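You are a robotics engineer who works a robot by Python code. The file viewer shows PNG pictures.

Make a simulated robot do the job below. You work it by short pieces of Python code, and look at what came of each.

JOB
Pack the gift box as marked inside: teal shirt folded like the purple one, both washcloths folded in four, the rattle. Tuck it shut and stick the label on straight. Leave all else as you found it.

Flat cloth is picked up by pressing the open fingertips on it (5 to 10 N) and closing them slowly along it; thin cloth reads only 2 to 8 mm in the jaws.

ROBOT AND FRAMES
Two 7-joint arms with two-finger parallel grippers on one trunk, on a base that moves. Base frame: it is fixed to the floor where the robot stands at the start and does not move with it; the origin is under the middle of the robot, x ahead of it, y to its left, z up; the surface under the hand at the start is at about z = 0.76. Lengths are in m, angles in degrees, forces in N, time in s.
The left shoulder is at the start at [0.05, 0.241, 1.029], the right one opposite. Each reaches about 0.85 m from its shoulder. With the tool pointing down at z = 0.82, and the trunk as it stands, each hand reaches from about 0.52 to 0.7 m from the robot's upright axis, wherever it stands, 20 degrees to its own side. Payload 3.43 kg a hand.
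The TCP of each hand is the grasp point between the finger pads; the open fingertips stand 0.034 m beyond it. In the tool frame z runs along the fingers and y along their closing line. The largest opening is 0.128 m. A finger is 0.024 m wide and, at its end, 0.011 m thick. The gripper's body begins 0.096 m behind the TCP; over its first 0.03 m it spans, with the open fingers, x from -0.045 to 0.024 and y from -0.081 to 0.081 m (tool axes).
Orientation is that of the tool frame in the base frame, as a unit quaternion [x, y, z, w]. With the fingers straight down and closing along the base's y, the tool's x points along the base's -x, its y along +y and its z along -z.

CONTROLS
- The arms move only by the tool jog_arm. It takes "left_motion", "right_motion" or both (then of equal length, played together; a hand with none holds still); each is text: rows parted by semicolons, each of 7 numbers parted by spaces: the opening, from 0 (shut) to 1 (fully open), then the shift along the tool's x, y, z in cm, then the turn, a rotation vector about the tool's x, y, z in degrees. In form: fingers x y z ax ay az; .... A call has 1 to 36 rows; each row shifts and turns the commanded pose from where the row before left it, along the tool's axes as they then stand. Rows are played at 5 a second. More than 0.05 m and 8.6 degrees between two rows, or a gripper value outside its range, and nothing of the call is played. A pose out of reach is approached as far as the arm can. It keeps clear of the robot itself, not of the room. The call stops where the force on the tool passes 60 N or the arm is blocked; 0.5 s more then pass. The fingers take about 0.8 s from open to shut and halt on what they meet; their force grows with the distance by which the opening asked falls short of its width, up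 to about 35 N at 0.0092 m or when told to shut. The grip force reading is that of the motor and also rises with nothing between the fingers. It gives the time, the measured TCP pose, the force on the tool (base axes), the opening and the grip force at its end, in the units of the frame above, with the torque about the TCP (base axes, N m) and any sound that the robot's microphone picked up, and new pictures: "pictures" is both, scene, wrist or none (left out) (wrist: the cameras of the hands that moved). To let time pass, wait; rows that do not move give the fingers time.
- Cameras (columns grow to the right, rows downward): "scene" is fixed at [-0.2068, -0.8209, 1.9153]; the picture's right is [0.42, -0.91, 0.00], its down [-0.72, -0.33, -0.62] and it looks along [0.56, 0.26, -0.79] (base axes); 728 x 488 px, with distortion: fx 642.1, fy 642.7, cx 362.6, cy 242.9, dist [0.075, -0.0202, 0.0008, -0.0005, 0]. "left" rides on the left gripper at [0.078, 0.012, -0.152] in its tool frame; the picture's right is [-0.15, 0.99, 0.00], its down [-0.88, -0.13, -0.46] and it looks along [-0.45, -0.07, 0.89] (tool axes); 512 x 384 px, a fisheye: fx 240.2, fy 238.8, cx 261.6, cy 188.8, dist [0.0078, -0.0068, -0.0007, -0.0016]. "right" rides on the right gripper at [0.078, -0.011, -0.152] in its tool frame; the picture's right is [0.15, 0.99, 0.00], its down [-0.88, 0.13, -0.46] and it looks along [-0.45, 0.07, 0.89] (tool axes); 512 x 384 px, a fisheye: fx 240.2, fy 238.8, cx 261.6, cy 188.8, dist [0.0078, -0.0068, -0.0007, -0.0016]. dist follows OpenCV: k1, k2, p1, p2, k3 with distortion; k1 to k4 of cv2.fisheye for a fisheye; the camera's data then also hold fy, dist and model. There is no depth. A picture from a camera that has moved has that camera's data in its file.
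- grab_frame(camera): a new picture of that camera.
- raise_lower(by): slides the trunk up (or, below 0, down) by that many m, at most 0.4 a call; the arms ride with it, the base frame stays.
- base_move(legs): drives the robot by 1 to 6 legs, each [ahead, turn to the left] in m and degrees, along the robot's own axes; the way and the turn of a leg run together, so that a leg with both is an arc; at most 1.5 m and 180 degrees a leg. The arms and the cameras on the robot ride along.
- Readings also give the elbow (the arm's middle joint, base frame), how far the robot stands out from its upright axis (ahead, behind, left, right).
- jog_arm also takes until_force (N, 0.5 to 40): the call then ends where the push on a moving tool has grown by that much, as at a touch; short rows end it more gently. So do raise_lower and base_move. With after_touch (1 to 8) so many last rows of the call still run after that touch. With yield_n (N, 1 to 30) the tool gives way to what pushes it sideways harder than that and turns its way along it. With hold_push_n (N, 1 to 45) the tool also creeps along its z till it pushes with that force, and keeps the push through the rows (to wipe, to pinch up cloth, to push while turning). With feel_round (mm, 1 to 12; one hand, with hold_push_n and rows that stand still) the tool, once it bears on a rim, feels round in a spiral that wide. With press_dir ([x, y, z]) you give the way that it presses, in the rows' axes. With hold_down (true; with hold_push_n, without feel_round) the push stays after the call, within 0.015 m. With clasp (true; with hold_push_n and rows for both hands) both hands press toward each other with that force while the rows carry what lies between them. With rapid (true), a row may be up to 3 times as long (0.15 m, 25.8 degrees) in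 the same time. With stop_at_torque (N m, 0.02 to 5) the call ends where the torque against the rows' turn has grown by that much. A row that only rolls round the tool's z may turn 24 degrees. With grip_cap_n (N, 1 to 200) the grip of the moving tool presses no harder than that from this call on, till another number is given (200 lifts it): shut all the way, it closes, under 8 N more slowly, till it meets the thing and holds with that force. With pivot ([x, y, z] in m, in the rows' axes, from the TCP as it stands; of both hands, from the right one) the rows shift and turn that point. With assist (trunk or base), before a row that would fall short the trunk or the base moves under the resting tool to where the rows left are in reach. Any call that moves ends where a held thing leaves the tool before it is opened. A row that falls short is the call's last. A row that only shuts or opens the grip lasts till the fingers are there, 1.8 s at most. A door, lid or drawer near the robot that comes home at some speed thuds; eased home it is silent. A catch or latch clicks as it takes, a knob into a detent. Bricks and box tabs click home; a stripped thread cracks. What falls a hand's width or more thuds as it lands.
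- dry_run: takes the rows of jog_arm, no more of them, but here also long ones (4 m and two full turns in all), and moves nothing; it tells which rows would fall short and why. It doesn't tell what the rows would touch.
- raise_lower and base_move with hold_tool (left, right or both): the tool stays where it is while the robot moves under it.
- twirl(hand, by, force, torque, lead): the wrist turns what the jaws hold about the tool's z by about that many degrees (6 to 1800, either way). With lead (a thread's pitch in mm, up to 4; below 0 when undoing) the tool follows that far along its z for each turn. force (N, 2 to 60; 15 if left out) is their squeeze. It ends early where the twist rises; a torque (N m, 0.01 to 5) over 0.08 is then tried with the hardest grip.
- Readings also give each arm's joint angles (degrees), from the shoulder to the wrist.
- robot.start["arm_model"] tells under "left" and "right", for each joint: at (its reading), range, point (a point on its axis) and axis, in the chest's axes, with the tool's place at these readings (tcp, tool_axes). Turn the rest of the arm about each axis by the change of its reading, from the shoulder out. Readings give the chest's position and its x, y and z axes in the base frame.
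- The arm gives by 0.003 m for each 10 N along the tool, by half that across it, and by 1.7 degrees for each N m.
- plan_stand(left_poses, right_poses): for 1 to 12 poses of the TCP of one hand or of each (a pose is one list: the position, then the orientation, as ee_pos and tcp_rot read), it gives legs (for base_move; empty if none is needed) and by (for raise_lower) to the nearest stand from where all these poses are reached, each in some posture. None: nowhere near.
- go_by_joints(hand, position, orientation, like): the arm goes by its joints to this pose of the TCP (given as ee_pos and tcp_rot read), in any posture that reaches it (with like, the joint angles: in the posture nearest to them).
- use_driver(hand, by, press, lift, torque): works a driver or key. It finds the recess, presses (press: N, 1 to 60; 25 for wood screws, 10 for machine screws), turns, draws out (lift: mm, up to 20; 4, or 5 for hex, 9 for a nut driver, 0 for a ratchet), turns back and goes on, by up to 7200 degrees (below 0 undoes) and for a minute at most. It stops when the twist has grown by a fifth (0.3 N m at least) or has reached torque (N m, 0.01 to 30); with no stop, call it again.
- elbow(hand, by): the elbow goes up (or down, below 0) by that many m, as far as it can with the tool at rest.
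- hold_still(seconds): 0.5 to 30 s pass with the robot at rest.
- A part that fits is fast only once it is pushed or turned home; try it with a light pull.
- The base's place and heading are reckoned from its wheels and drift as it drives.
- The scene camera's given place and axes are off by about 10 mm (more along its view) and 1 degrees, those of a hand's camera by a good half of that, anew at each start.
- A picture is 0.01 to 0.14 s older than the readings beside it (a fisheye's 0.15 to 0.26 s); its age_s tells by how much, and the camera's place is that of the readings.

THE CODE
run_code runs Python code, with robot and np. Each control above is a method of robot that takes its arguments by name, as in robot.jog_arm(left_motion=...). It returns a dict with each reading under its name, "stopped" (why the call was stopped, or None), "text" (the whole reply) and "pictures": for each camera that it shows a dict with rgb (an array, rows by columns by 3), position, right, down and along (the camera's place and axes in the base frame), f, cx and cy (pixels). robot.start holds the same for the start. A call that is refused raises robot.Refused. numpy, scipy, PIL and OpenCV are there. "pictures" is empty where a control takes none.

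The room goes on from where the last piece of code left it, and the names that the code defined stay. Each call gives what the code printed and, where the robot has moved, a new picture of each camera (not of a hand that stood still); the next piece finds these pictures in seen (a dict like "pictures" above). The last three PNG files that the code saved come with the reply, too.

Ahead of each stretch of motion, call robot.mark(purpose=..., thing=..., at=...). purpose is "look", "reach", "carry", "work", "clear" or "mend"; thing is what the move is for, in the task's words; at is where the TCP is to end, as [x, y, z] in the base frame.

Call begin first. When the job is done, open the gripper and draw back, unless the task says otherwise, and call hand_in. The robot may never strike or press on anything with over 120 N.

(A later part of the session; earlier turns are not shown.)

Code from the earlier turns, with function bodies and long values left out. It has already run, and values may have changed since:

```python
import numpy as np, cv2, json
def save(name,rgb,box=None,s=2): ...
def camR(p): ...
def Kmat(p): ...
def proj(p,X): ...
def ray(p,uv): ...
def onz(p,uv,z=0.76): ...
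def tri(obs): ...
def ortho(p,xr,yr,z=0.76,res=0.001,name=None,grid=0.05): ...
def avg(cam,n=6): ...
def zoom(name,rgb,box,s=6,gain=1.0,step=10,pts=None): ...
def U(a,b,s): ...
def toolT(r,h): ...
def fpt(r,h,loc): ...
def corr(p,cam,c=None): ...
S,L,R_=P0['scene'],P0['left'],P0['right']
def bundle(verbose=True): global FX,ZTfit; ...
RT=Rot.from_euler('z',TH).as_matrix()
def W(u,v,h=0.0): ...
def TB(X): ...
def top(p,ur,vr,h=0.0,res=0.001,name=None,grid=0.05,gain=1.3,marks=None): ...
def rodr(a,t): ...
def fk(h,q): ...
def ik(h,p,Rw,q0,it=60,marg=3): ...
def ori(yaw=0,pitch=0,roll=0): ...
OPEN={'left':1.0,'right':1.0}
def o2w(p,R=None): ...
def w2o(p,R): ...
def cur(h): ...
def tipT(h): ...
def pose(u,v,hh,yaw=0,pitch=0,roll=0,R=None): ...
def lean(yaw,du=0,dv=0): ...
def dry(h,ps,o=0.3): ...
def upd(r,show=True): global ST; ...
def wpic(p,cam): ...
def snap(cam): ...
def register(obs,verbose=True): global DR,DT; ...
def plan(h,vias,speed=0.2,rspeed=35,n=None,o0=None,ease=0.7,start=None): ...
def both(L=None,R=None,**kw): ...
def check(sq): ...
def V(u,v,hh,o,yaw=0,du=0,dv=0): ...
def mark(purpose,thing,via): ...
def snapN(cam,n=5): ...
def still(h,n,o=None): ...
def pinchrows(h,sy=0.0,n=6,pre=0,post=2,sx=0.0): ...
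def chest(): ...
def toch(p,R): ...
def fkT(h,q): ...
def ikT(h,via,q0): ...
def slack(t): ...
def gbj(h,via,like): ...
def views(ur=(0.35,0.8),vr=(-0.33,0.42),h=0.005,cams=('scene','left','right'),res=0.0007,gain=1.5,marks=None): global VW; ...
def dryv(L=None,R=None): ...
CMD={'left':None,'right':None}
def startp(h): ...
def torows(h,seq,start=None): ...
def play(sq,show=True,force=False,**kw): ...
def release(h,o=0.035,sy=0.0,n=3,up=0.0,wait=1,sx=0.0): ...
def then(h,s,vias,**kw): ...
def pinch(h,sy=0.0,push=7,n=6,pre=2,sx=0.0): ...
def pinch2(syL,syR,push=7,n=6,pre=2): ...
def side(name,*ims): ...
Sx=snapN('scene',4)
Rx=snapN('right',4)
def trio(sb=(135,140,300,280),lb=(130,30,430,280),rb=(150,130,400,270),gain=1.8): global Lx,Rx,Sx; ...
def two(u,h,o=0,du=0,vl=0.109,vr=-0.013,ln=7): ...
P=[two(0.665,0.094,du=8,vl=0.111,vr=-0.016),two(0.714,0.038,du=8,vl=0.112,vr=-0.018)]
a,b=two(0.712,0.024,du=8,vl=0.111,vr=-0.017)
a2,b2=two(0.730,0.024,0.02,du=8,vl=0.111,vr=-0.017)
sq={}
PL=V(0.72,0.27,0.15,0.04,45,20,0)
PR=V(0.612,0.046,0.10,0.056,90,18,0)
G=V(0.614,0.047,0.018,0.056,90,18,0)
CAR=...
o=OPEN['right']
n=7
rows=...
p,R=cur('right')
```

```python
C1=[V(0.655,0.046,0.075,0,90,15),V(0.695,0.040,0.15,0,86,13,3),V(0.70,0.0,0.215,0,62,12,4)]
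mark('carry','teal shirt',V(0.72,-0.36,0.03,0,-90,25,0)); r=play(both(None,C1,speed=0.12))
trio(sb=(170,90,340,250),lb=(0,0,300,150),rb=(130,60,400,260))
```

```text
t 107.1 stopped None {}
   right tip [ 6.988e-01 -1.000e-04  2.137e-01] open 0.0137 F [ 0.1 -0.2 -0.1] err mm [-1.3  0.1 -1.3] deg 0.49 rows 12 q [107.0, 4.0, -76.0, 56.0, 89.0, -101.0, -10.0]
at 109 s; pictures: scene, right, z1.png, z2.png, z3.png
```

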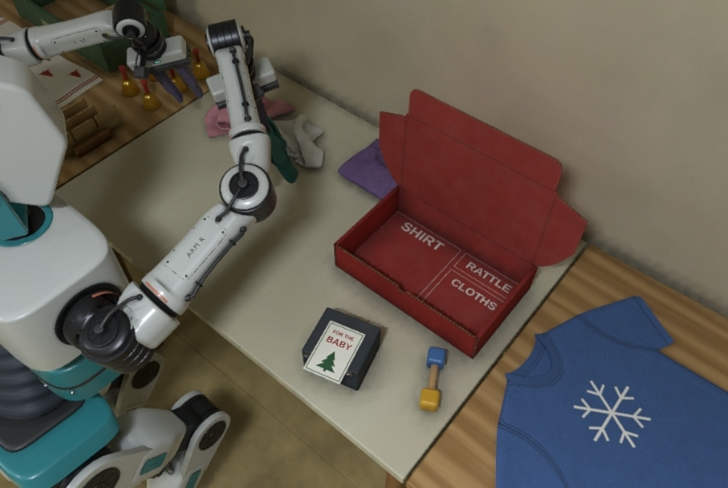

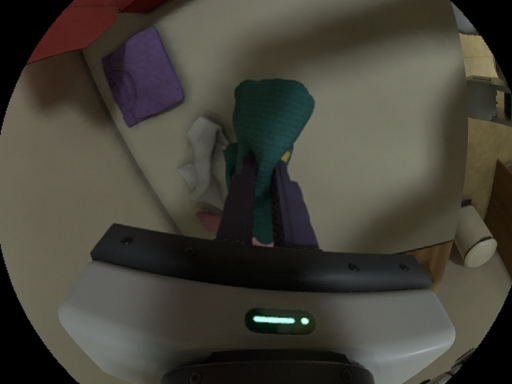

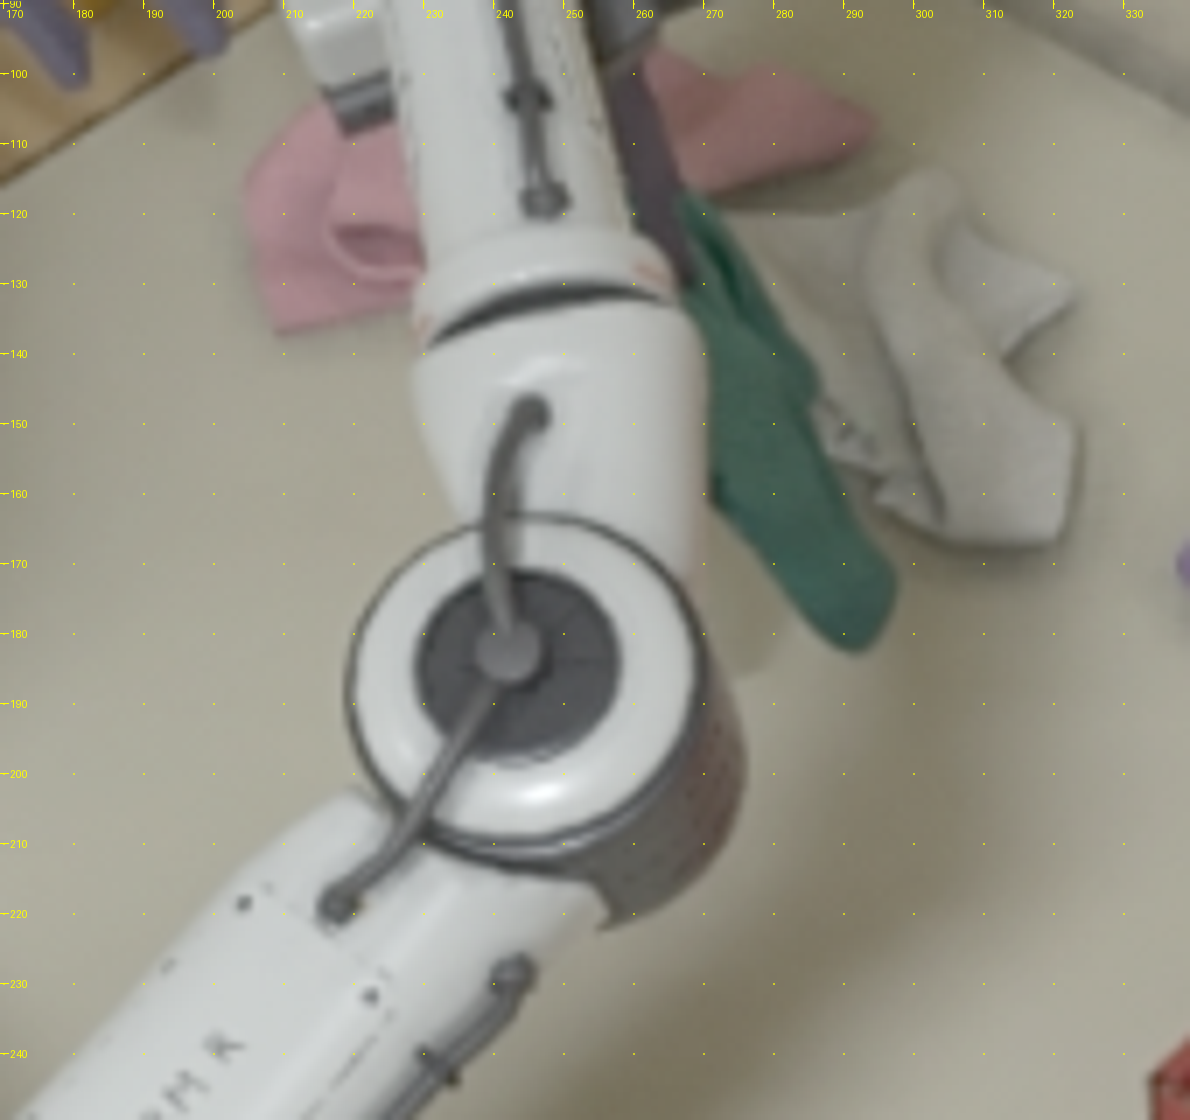

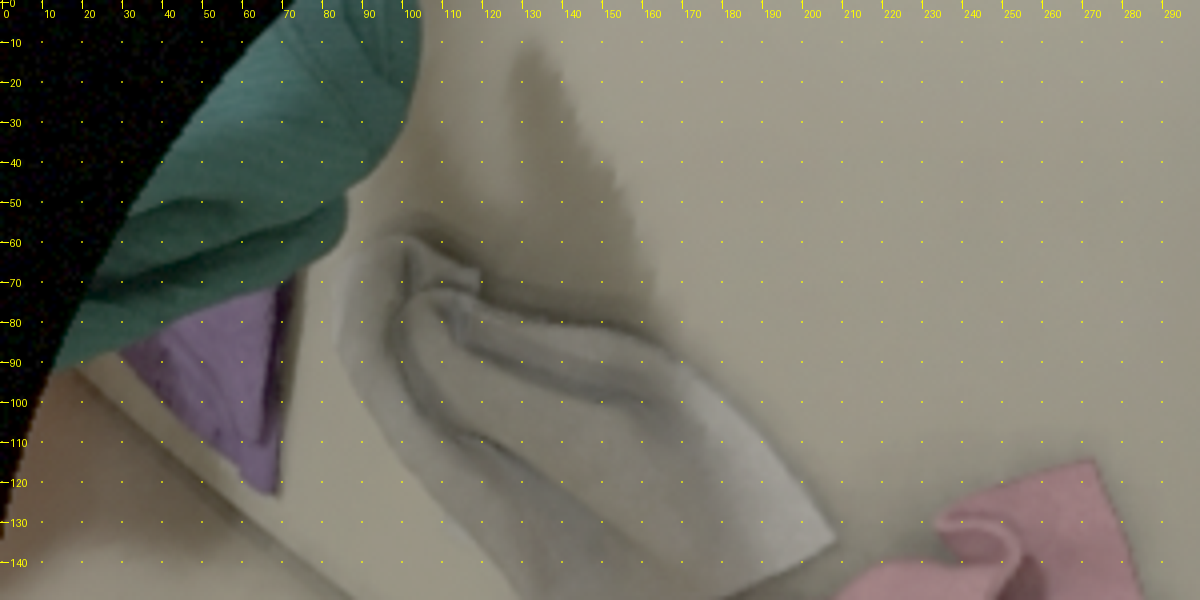

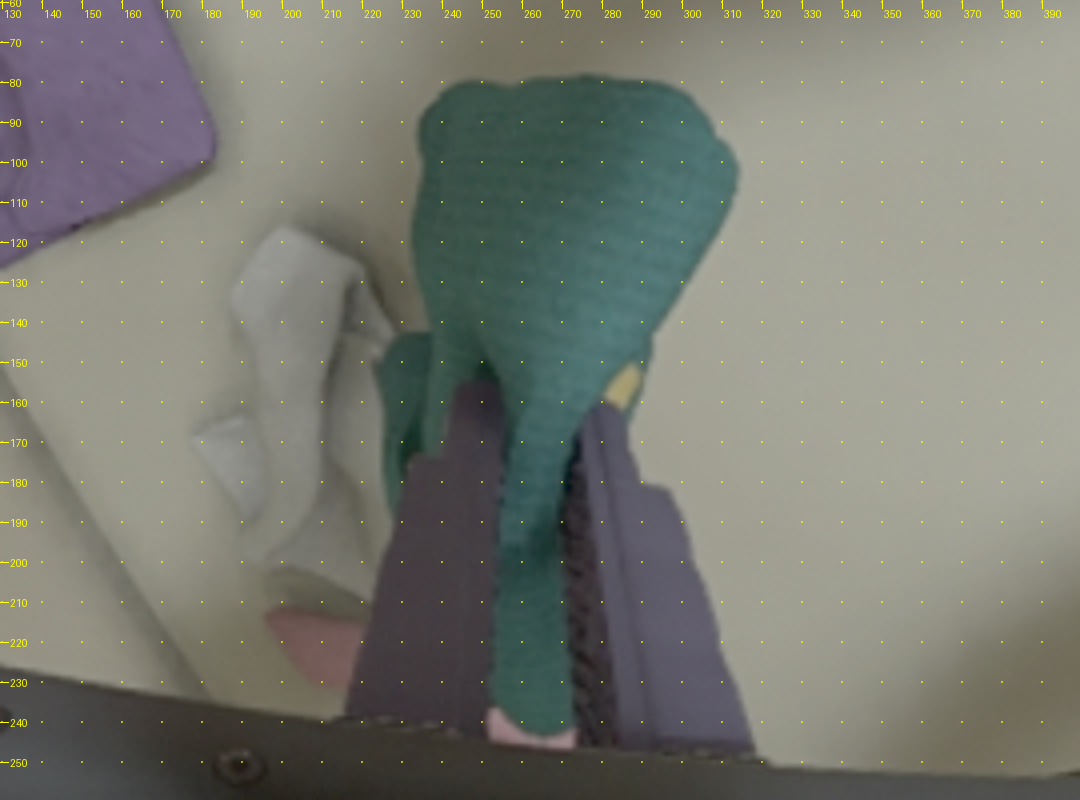

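```python
def onv(p,uv,v):
    d=ray(p,uv)[0]@RT; o=TB(np.array(p['position']))[0]; return o+d*(v-o[1])/d[1]
def onu(p,uv,u):
    d=ray(p,uv)[0]@RT; o=TB(np.array(p['position']))[0]; return o+d*(u-o[0])/d[0]
Sc=corr(S,'scene')
print('lid L',onv(Sc,(401,188),-0.272).round(3),onv(Sc,(406,113),-0.272).round(3),'lid R',onv(Sc,(533,264),-0.615).round(3),onv(Sc,(556,192),-0.615).round(3))
C2=[V(0.71,-0.12,0.245,0,10,14,2),V(0.735,-0.28,0.245,0,-55,20,0),V(0.765,-0.365,0.20,0,-90,26,0)]
r=play(both(None,C2,speed=0.15,rspeed=36))
trio(sb=(320,120,520,320),lb=None,rb=(100,0,420,260))
```

```text
lid L [ 0.858 -0.272  0.077] [ 0.858 -0.272  0.299] lid R [ 0.868 -0.615  0.067] [ 0.854 -0.615  0.3  ]
t 113.8 stopped None {}
   right tip [ 0.7614 -0.3655  0.1997] open 0.0133 F [-0.4  0.1 -0.4] err mm [-3.7 -0.2 -0.4] deg 0.55 rows 23 q [101.0, 48.0, -74.0, 70.0, 79.0, -91.0, 110.0]
at 115 s; pictures: scene, right, z1.png, z3.png
```

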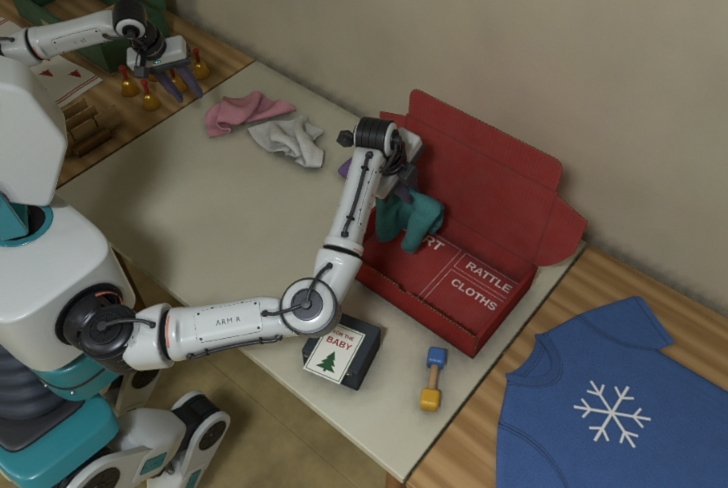

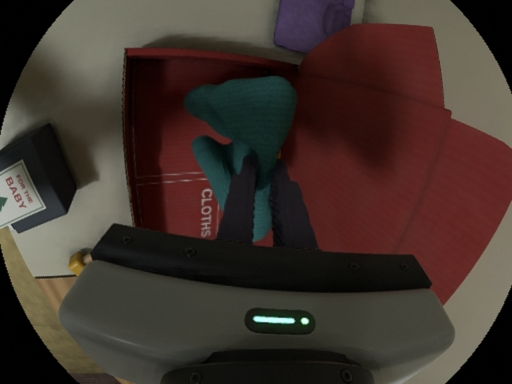

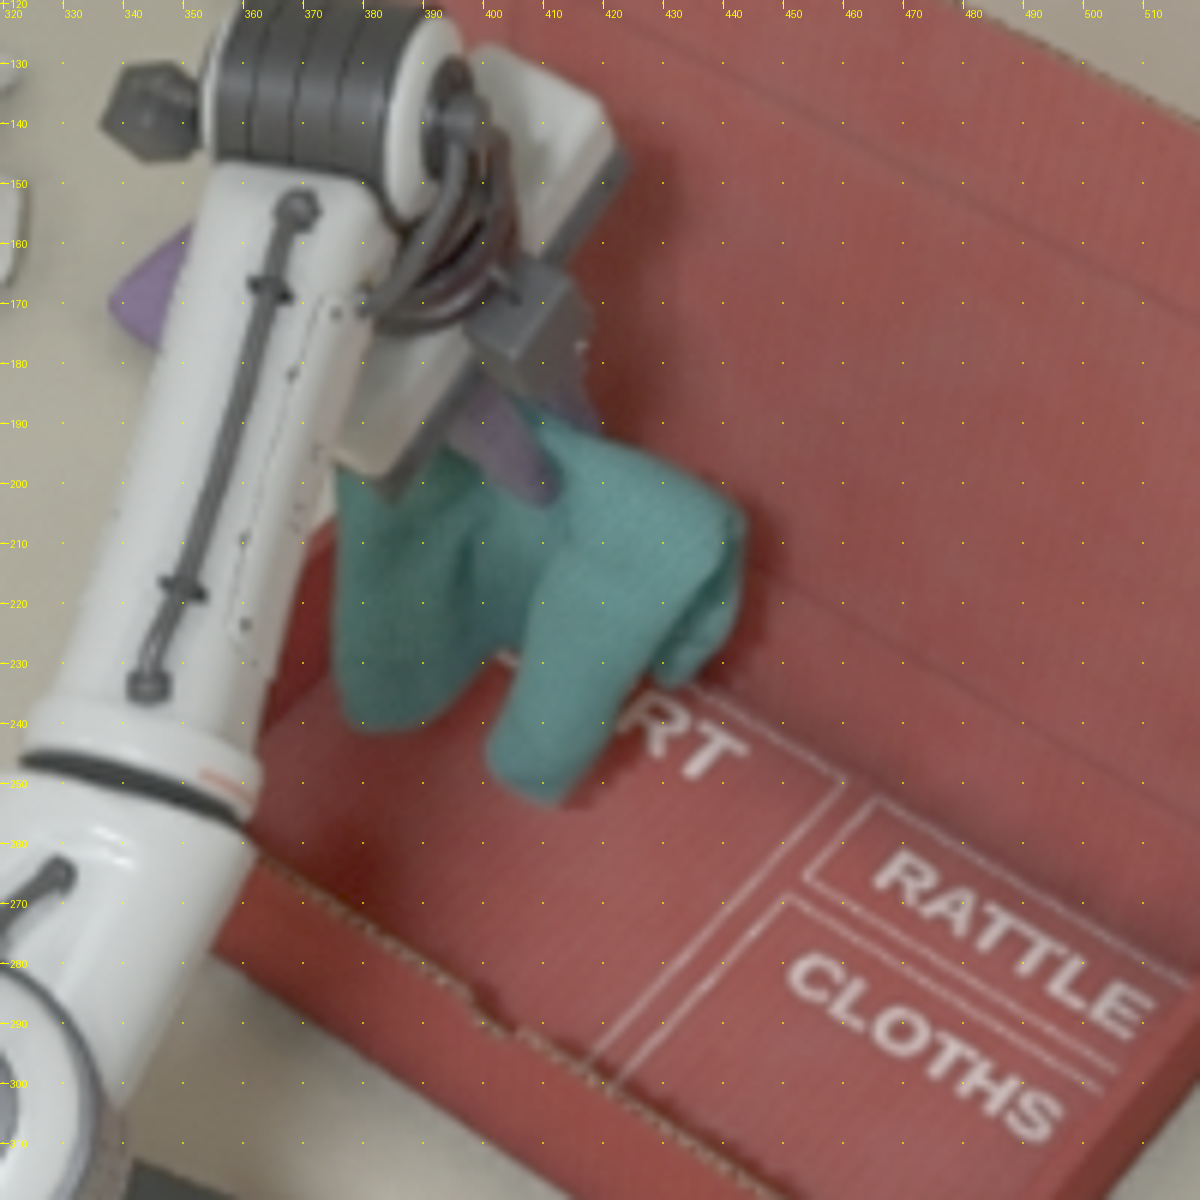

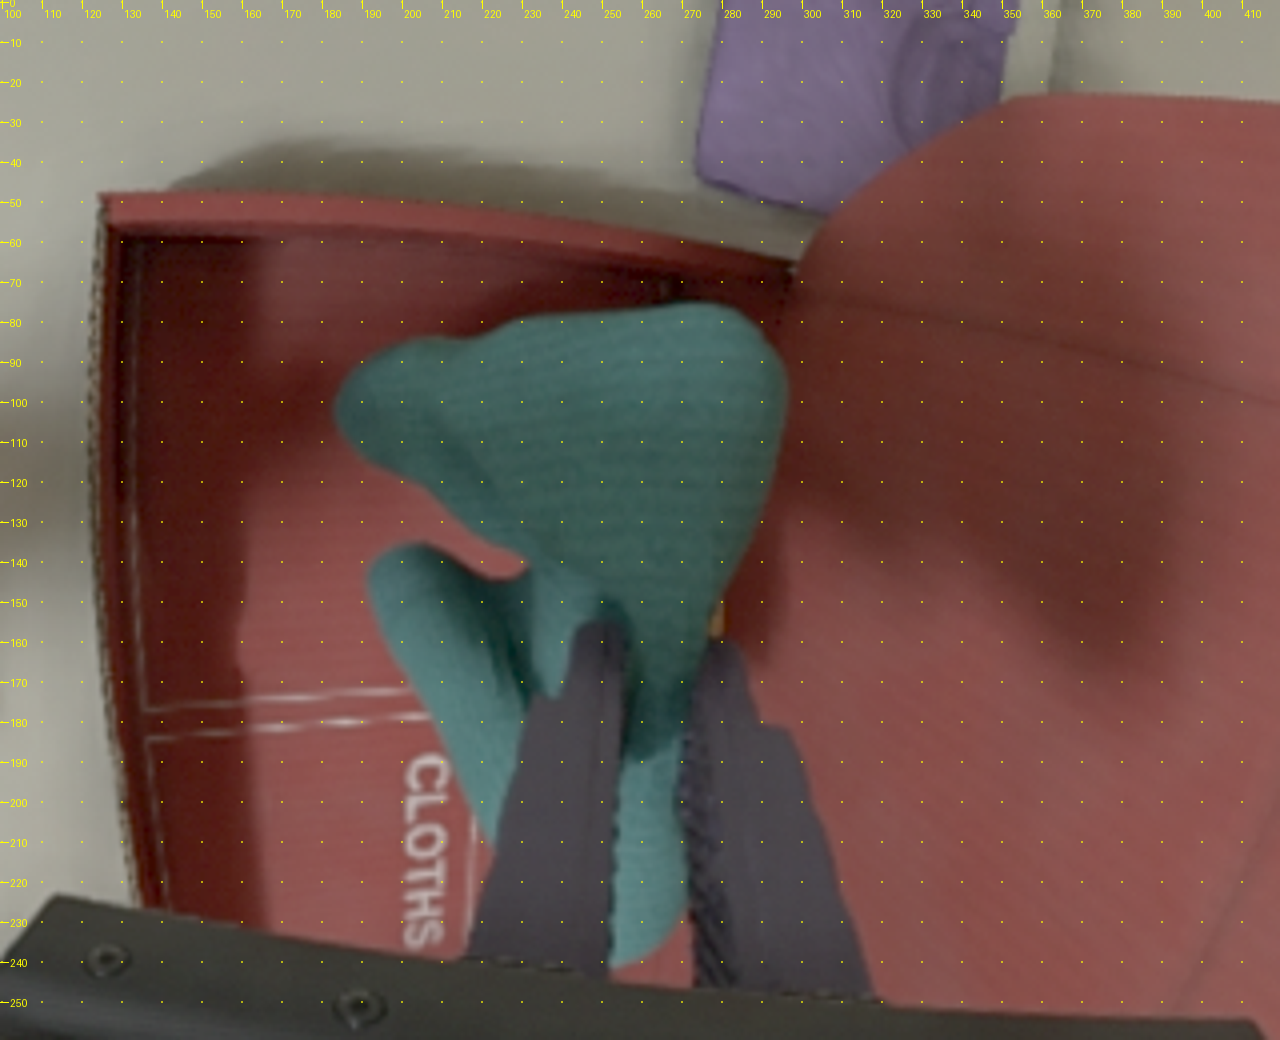

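```python
for nm,ob in dict(hemL=[(Sx,(382,238)),(Rx,(188,100))],hemR=[(Sx,(406,249)),(Rx,(196,140))],foldR=[(Sx,(441,208)),(Rx,(262,236))]).items():
    X,e=tri(ob); print(nm,TB(X).round(3),np.round(e,1))
RB=Rx
for nm,ob in dict(FLt=[(Sc,(333.7,243.3)),(Rx,(124,47.5))],hingeL=[(Sc,(398,185)),(Rx,(298,65))],lidTL=[(Sc,(406,113)),(Rx,(451,111))],flapL=[(Sc,(379.5,111)),(Rx,(433,27))],mk=[(Sc,(450.5,268)),(Rx,(213,178))]).items():
    X,e=tri(ob); print(nm,TB(X).round(3),np.round(e,1))
_=zoom('z1.png',Rx['rgb'],(250,0,512,330),4,1.6)
_=zoom('z2.png',Sx['rgb'],(360,170,460,270),12,1.8)
_=zoom('z3.png',Rx['rgb'],(170,60,310,250),7,2.0)
```

```text
hemL [[ 0.719 -0.325  0.068]] [0.5 0.8]
hemR [[ 0.734 -0.381  0.059]] [0.2 0.4]
foldR [[ 0.768 -0.435  0.206]] [1.1 2.1]
FLt [[ 0.636 -0.26   0.077]] [0.4 0.8]
hingeL [[ 0.86  -0.262  0.08 ]] [0.3 0.5]
lidTL [[ 0.857 -0.273  0.299]] [0.1 0.2]
flapL [[ 0.855 -0.207  0.271]] [0.2 0.4]
mk [[ 0.781 -0.468  0.011]] [2.  2.6]
at 115 s; pictures: z1.png, z2.png, z3.png
```

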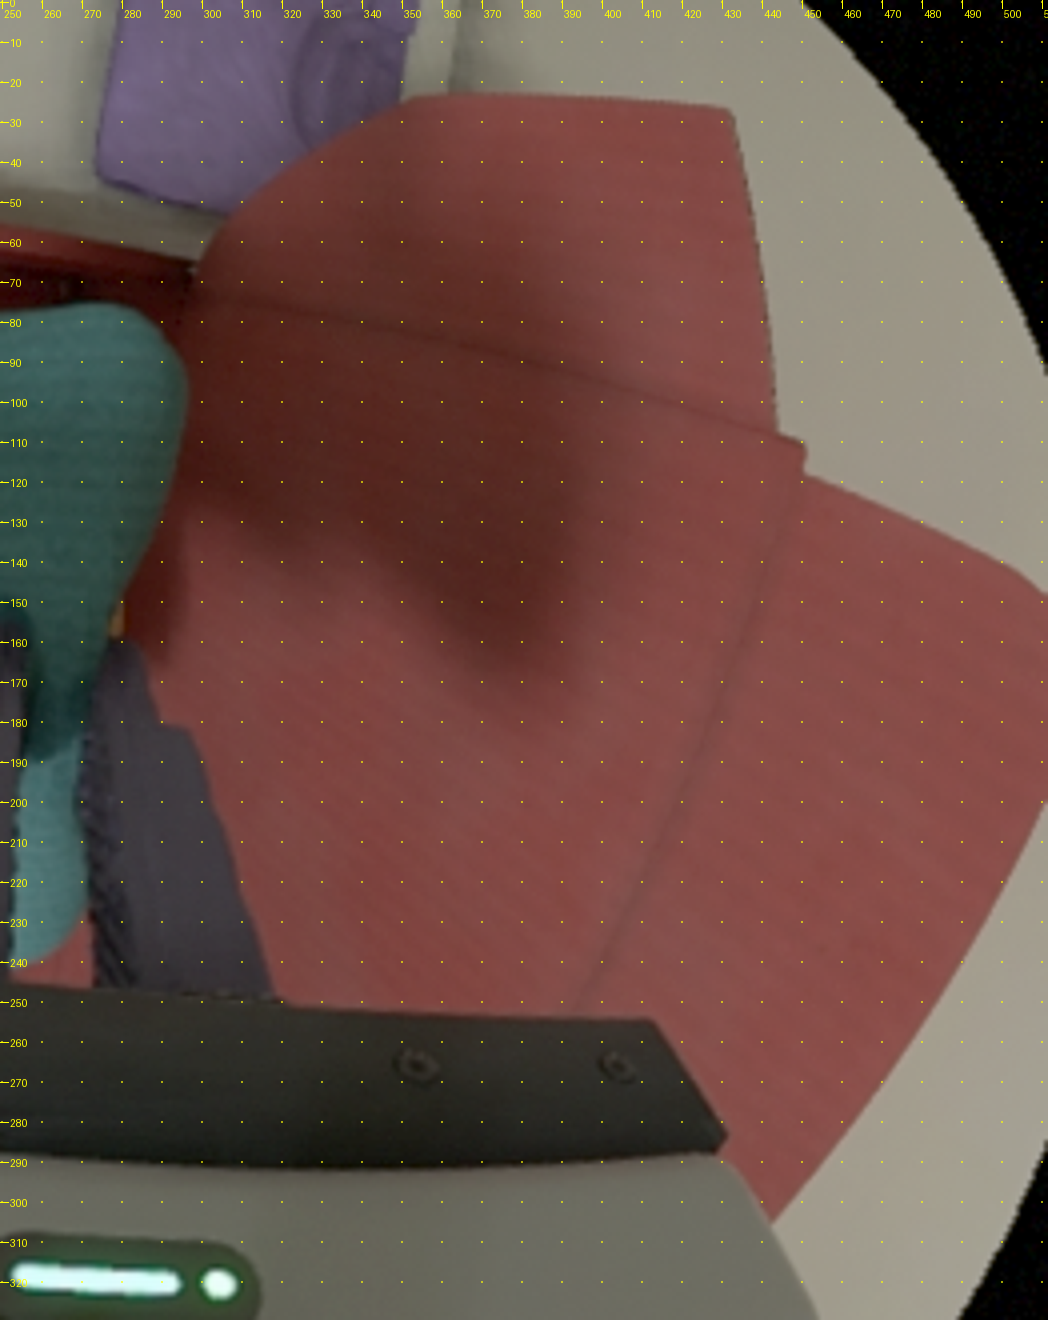

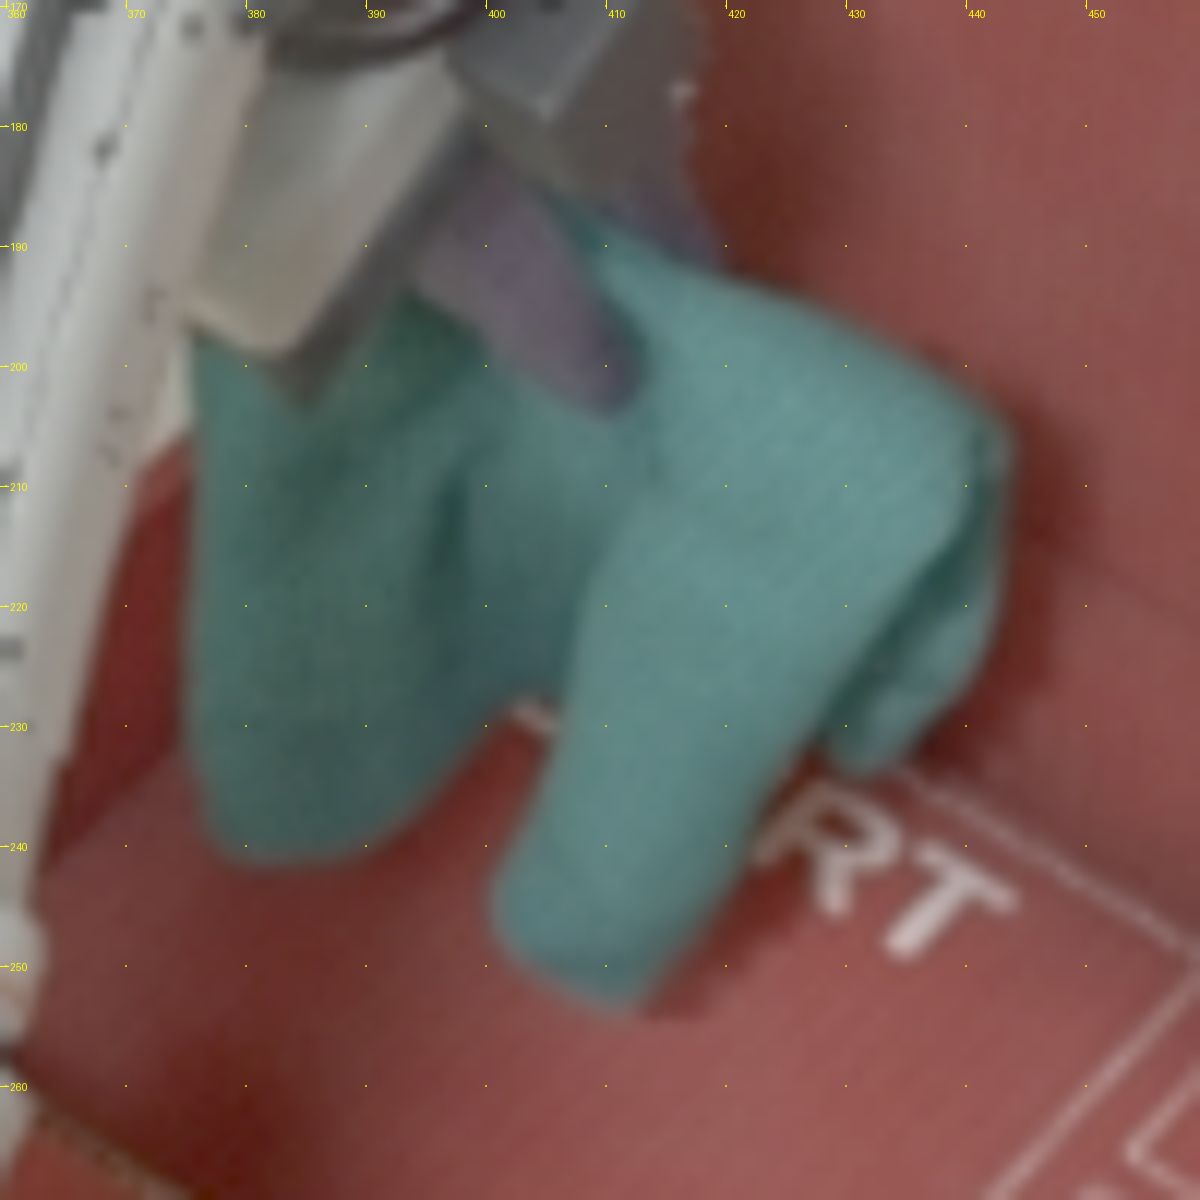

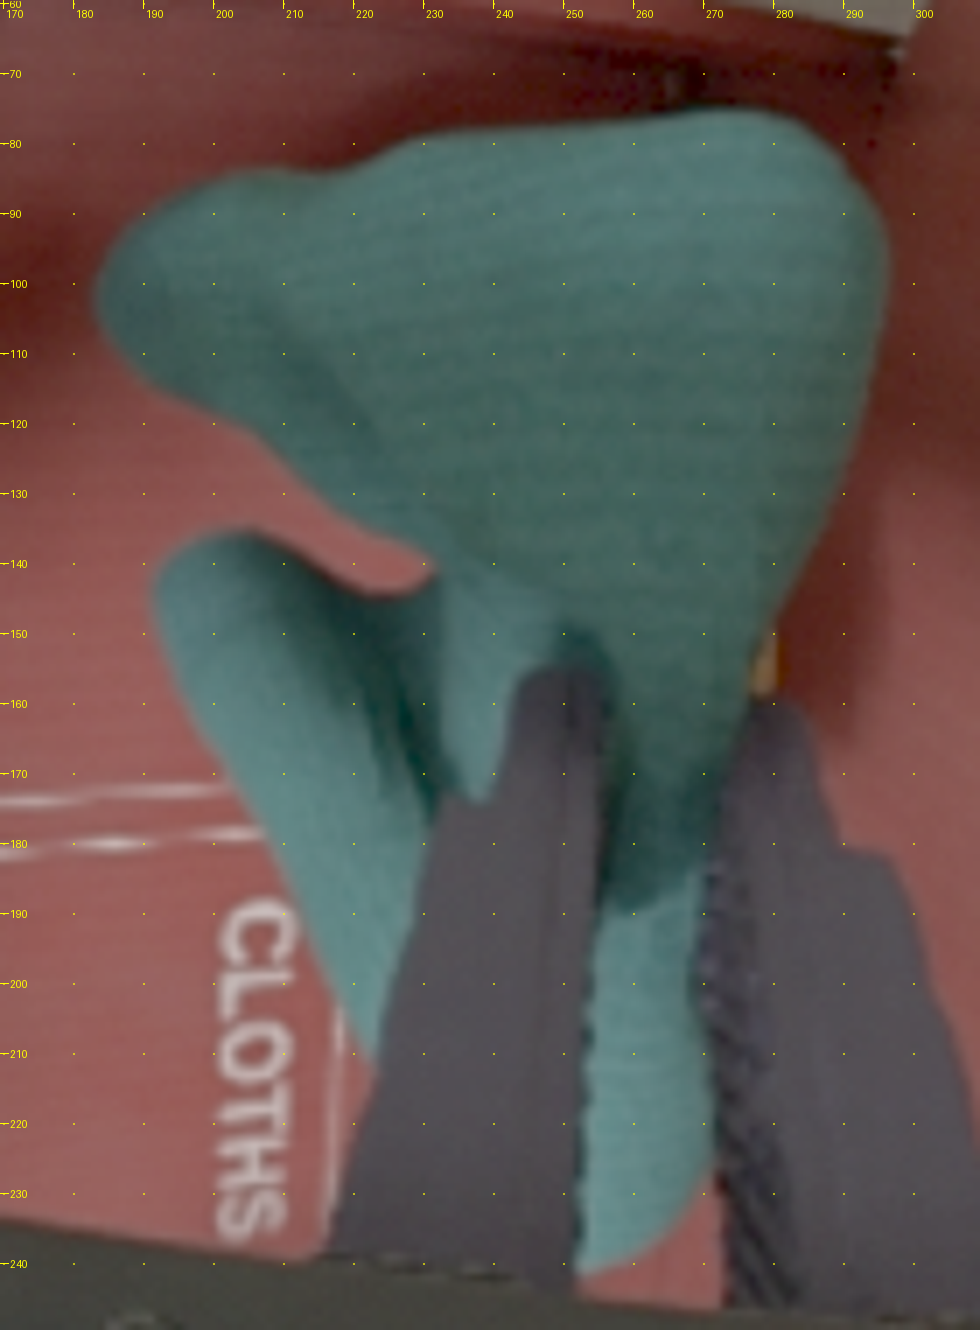

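```python
LD=[V(0.820,-0.380,0.165,0,-90,28,0),V(0.818,-0.380,0.134,0,-90,28,0),V(0.765,-0.374,0.118,0,-90,25,0),V(0.712,-0.369,0.088,0,-90,20,0),V(0.690,-0.367,0.060,0,-90,17,0)]
r=play(both(None,LD,speed=0.08))
trio(sb=(320,170,480,320),lb=None,rb=(100,0,420,260))
```

```text
t 118.6 stopped None {}
   right tip [ 0.6865 -0.3683  0.0599] open 0.0133 F [ 0.3  0.2 -0.2] err mm [-3.5 -1.3 -0.1] deg 0.36 rows 17 q [88.0, 60.0, -78.0, 89.0, 81.0, -85.0, 118.0]
at 120 s; pictures: scene, right, z1.png, z3.png
```

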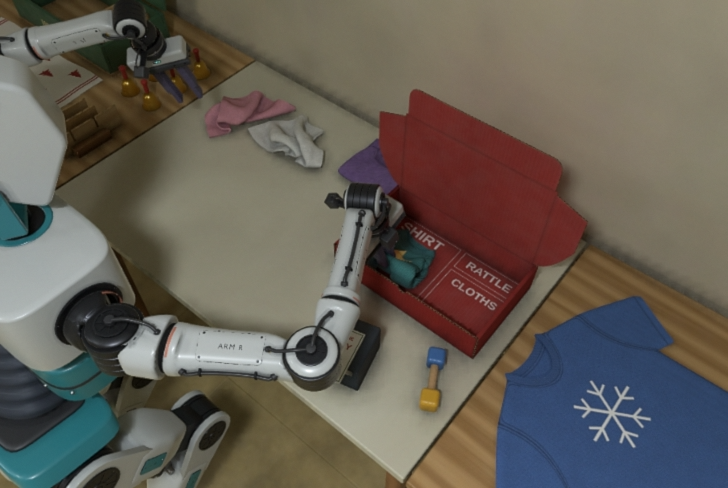

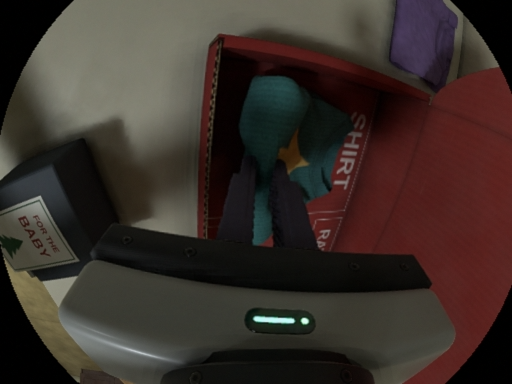

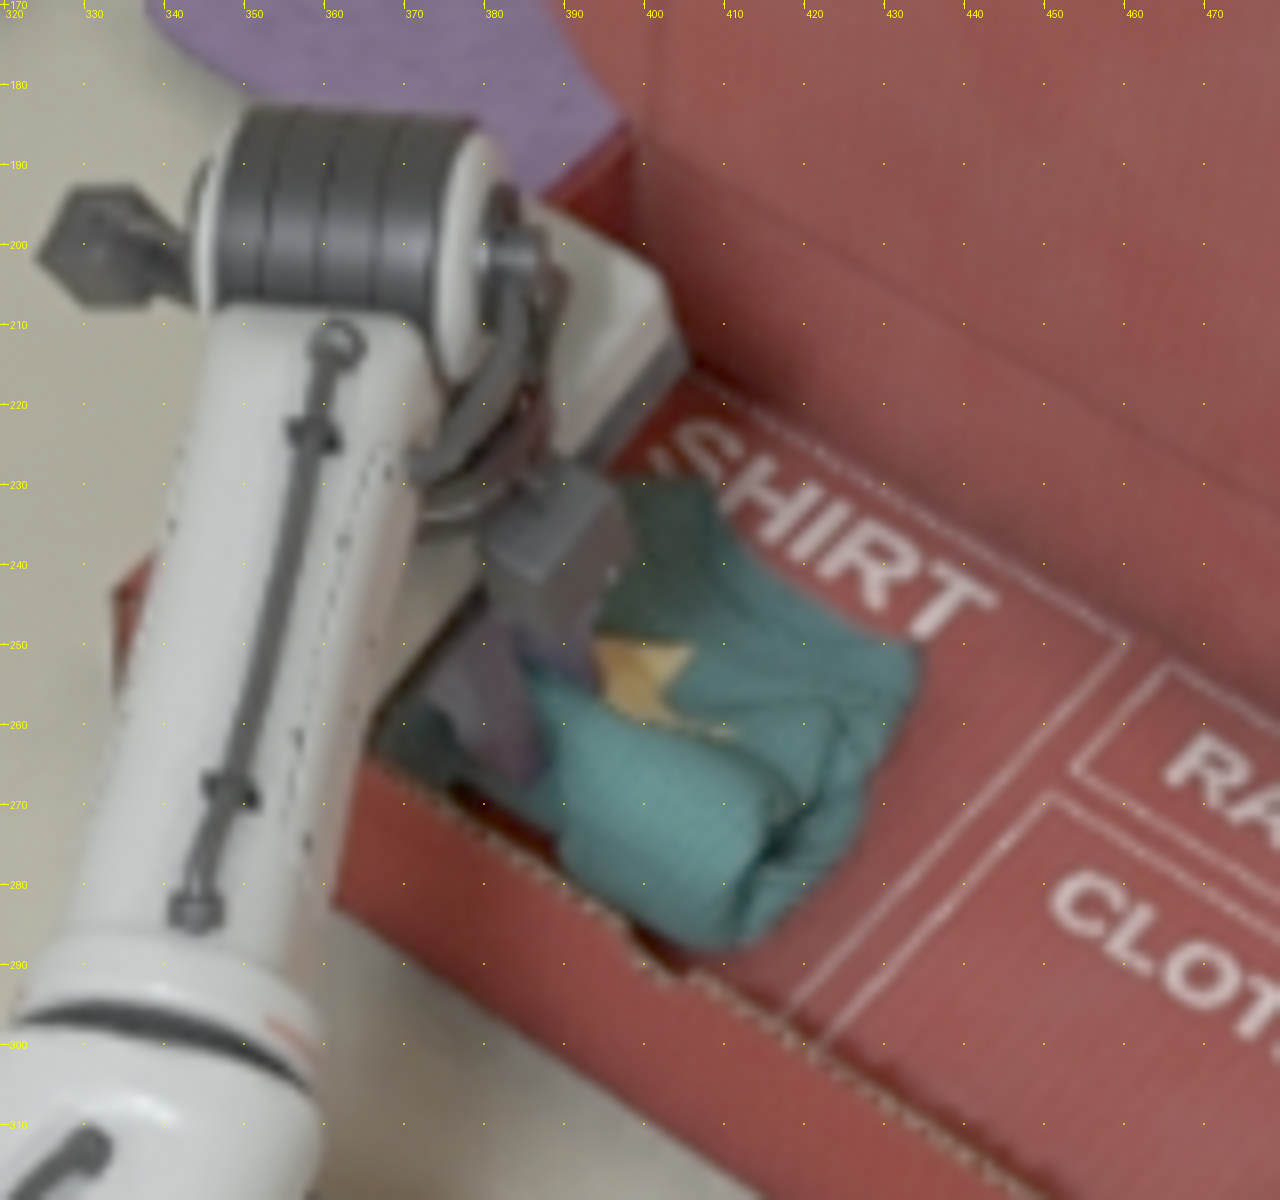

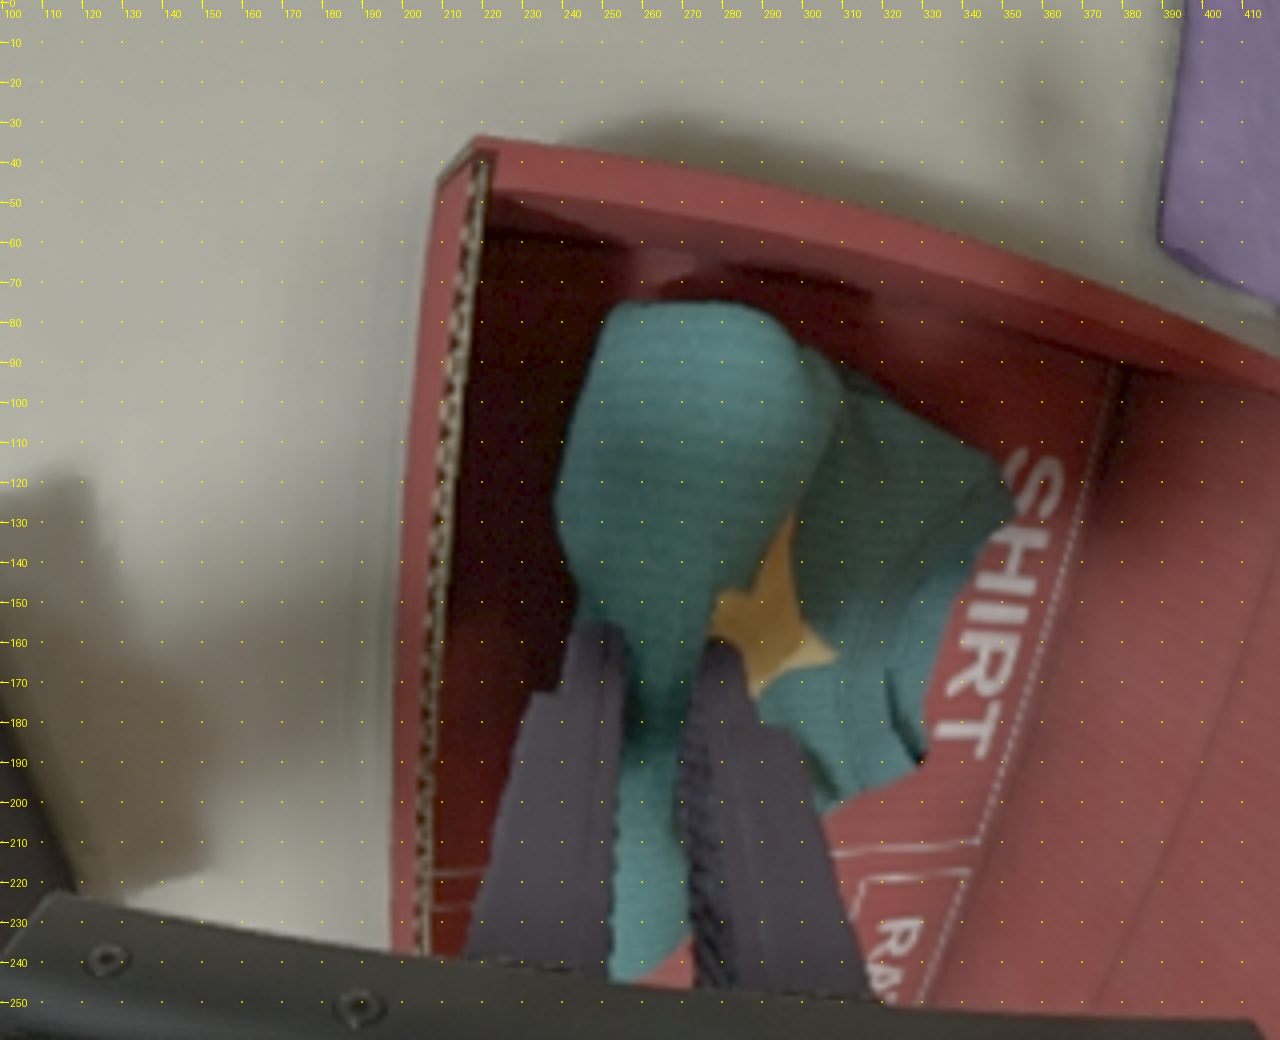

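```python
a=V(0.684,-0.367,0.040,0,-90,22,0)
s=plan('right',[a],n=3)
p0,R0=s[-1][:2]
s+=[(p0+R0@np.array([0,0.004*i,0]),R0,(0.013+0.008*i)/0.128) for i in (1,2,3)]; s+=[s[-1]]
s=then('right',s,[V(0.672,-0.367,0.095,0.04,-90,22,0),V(0.68,-0.367,0.13,0.04,-90,16,0)],speed=0.1)
mark('clear','teal shirt',V(0.68,-0.367,0.13,0.04,-90,16,0)); r=play({'right':s})
trio(sb=(320,170,480,320),lb=None,rb=(130,0,400,260))
_=top(Rx,(0.6,0.9),(-0.55,-0.22),0.02,0.0003,'z2.png',gain=1.8)
```

```text
t 123.5 stopped None {}
   right tip [ 0.6777 -0.3663  0.1306] open 0.0403 F [ 0.9 -1.1 -0.1] err mm [-2.4  0.9  0.5] deg 0.49 rows 14 q [96.0, 59.0, -76.0, 86.0, 84.0, -95.0, 117.0]
at 123 s; pictures: scene, right, z1.png, z3.png, z2.png
```

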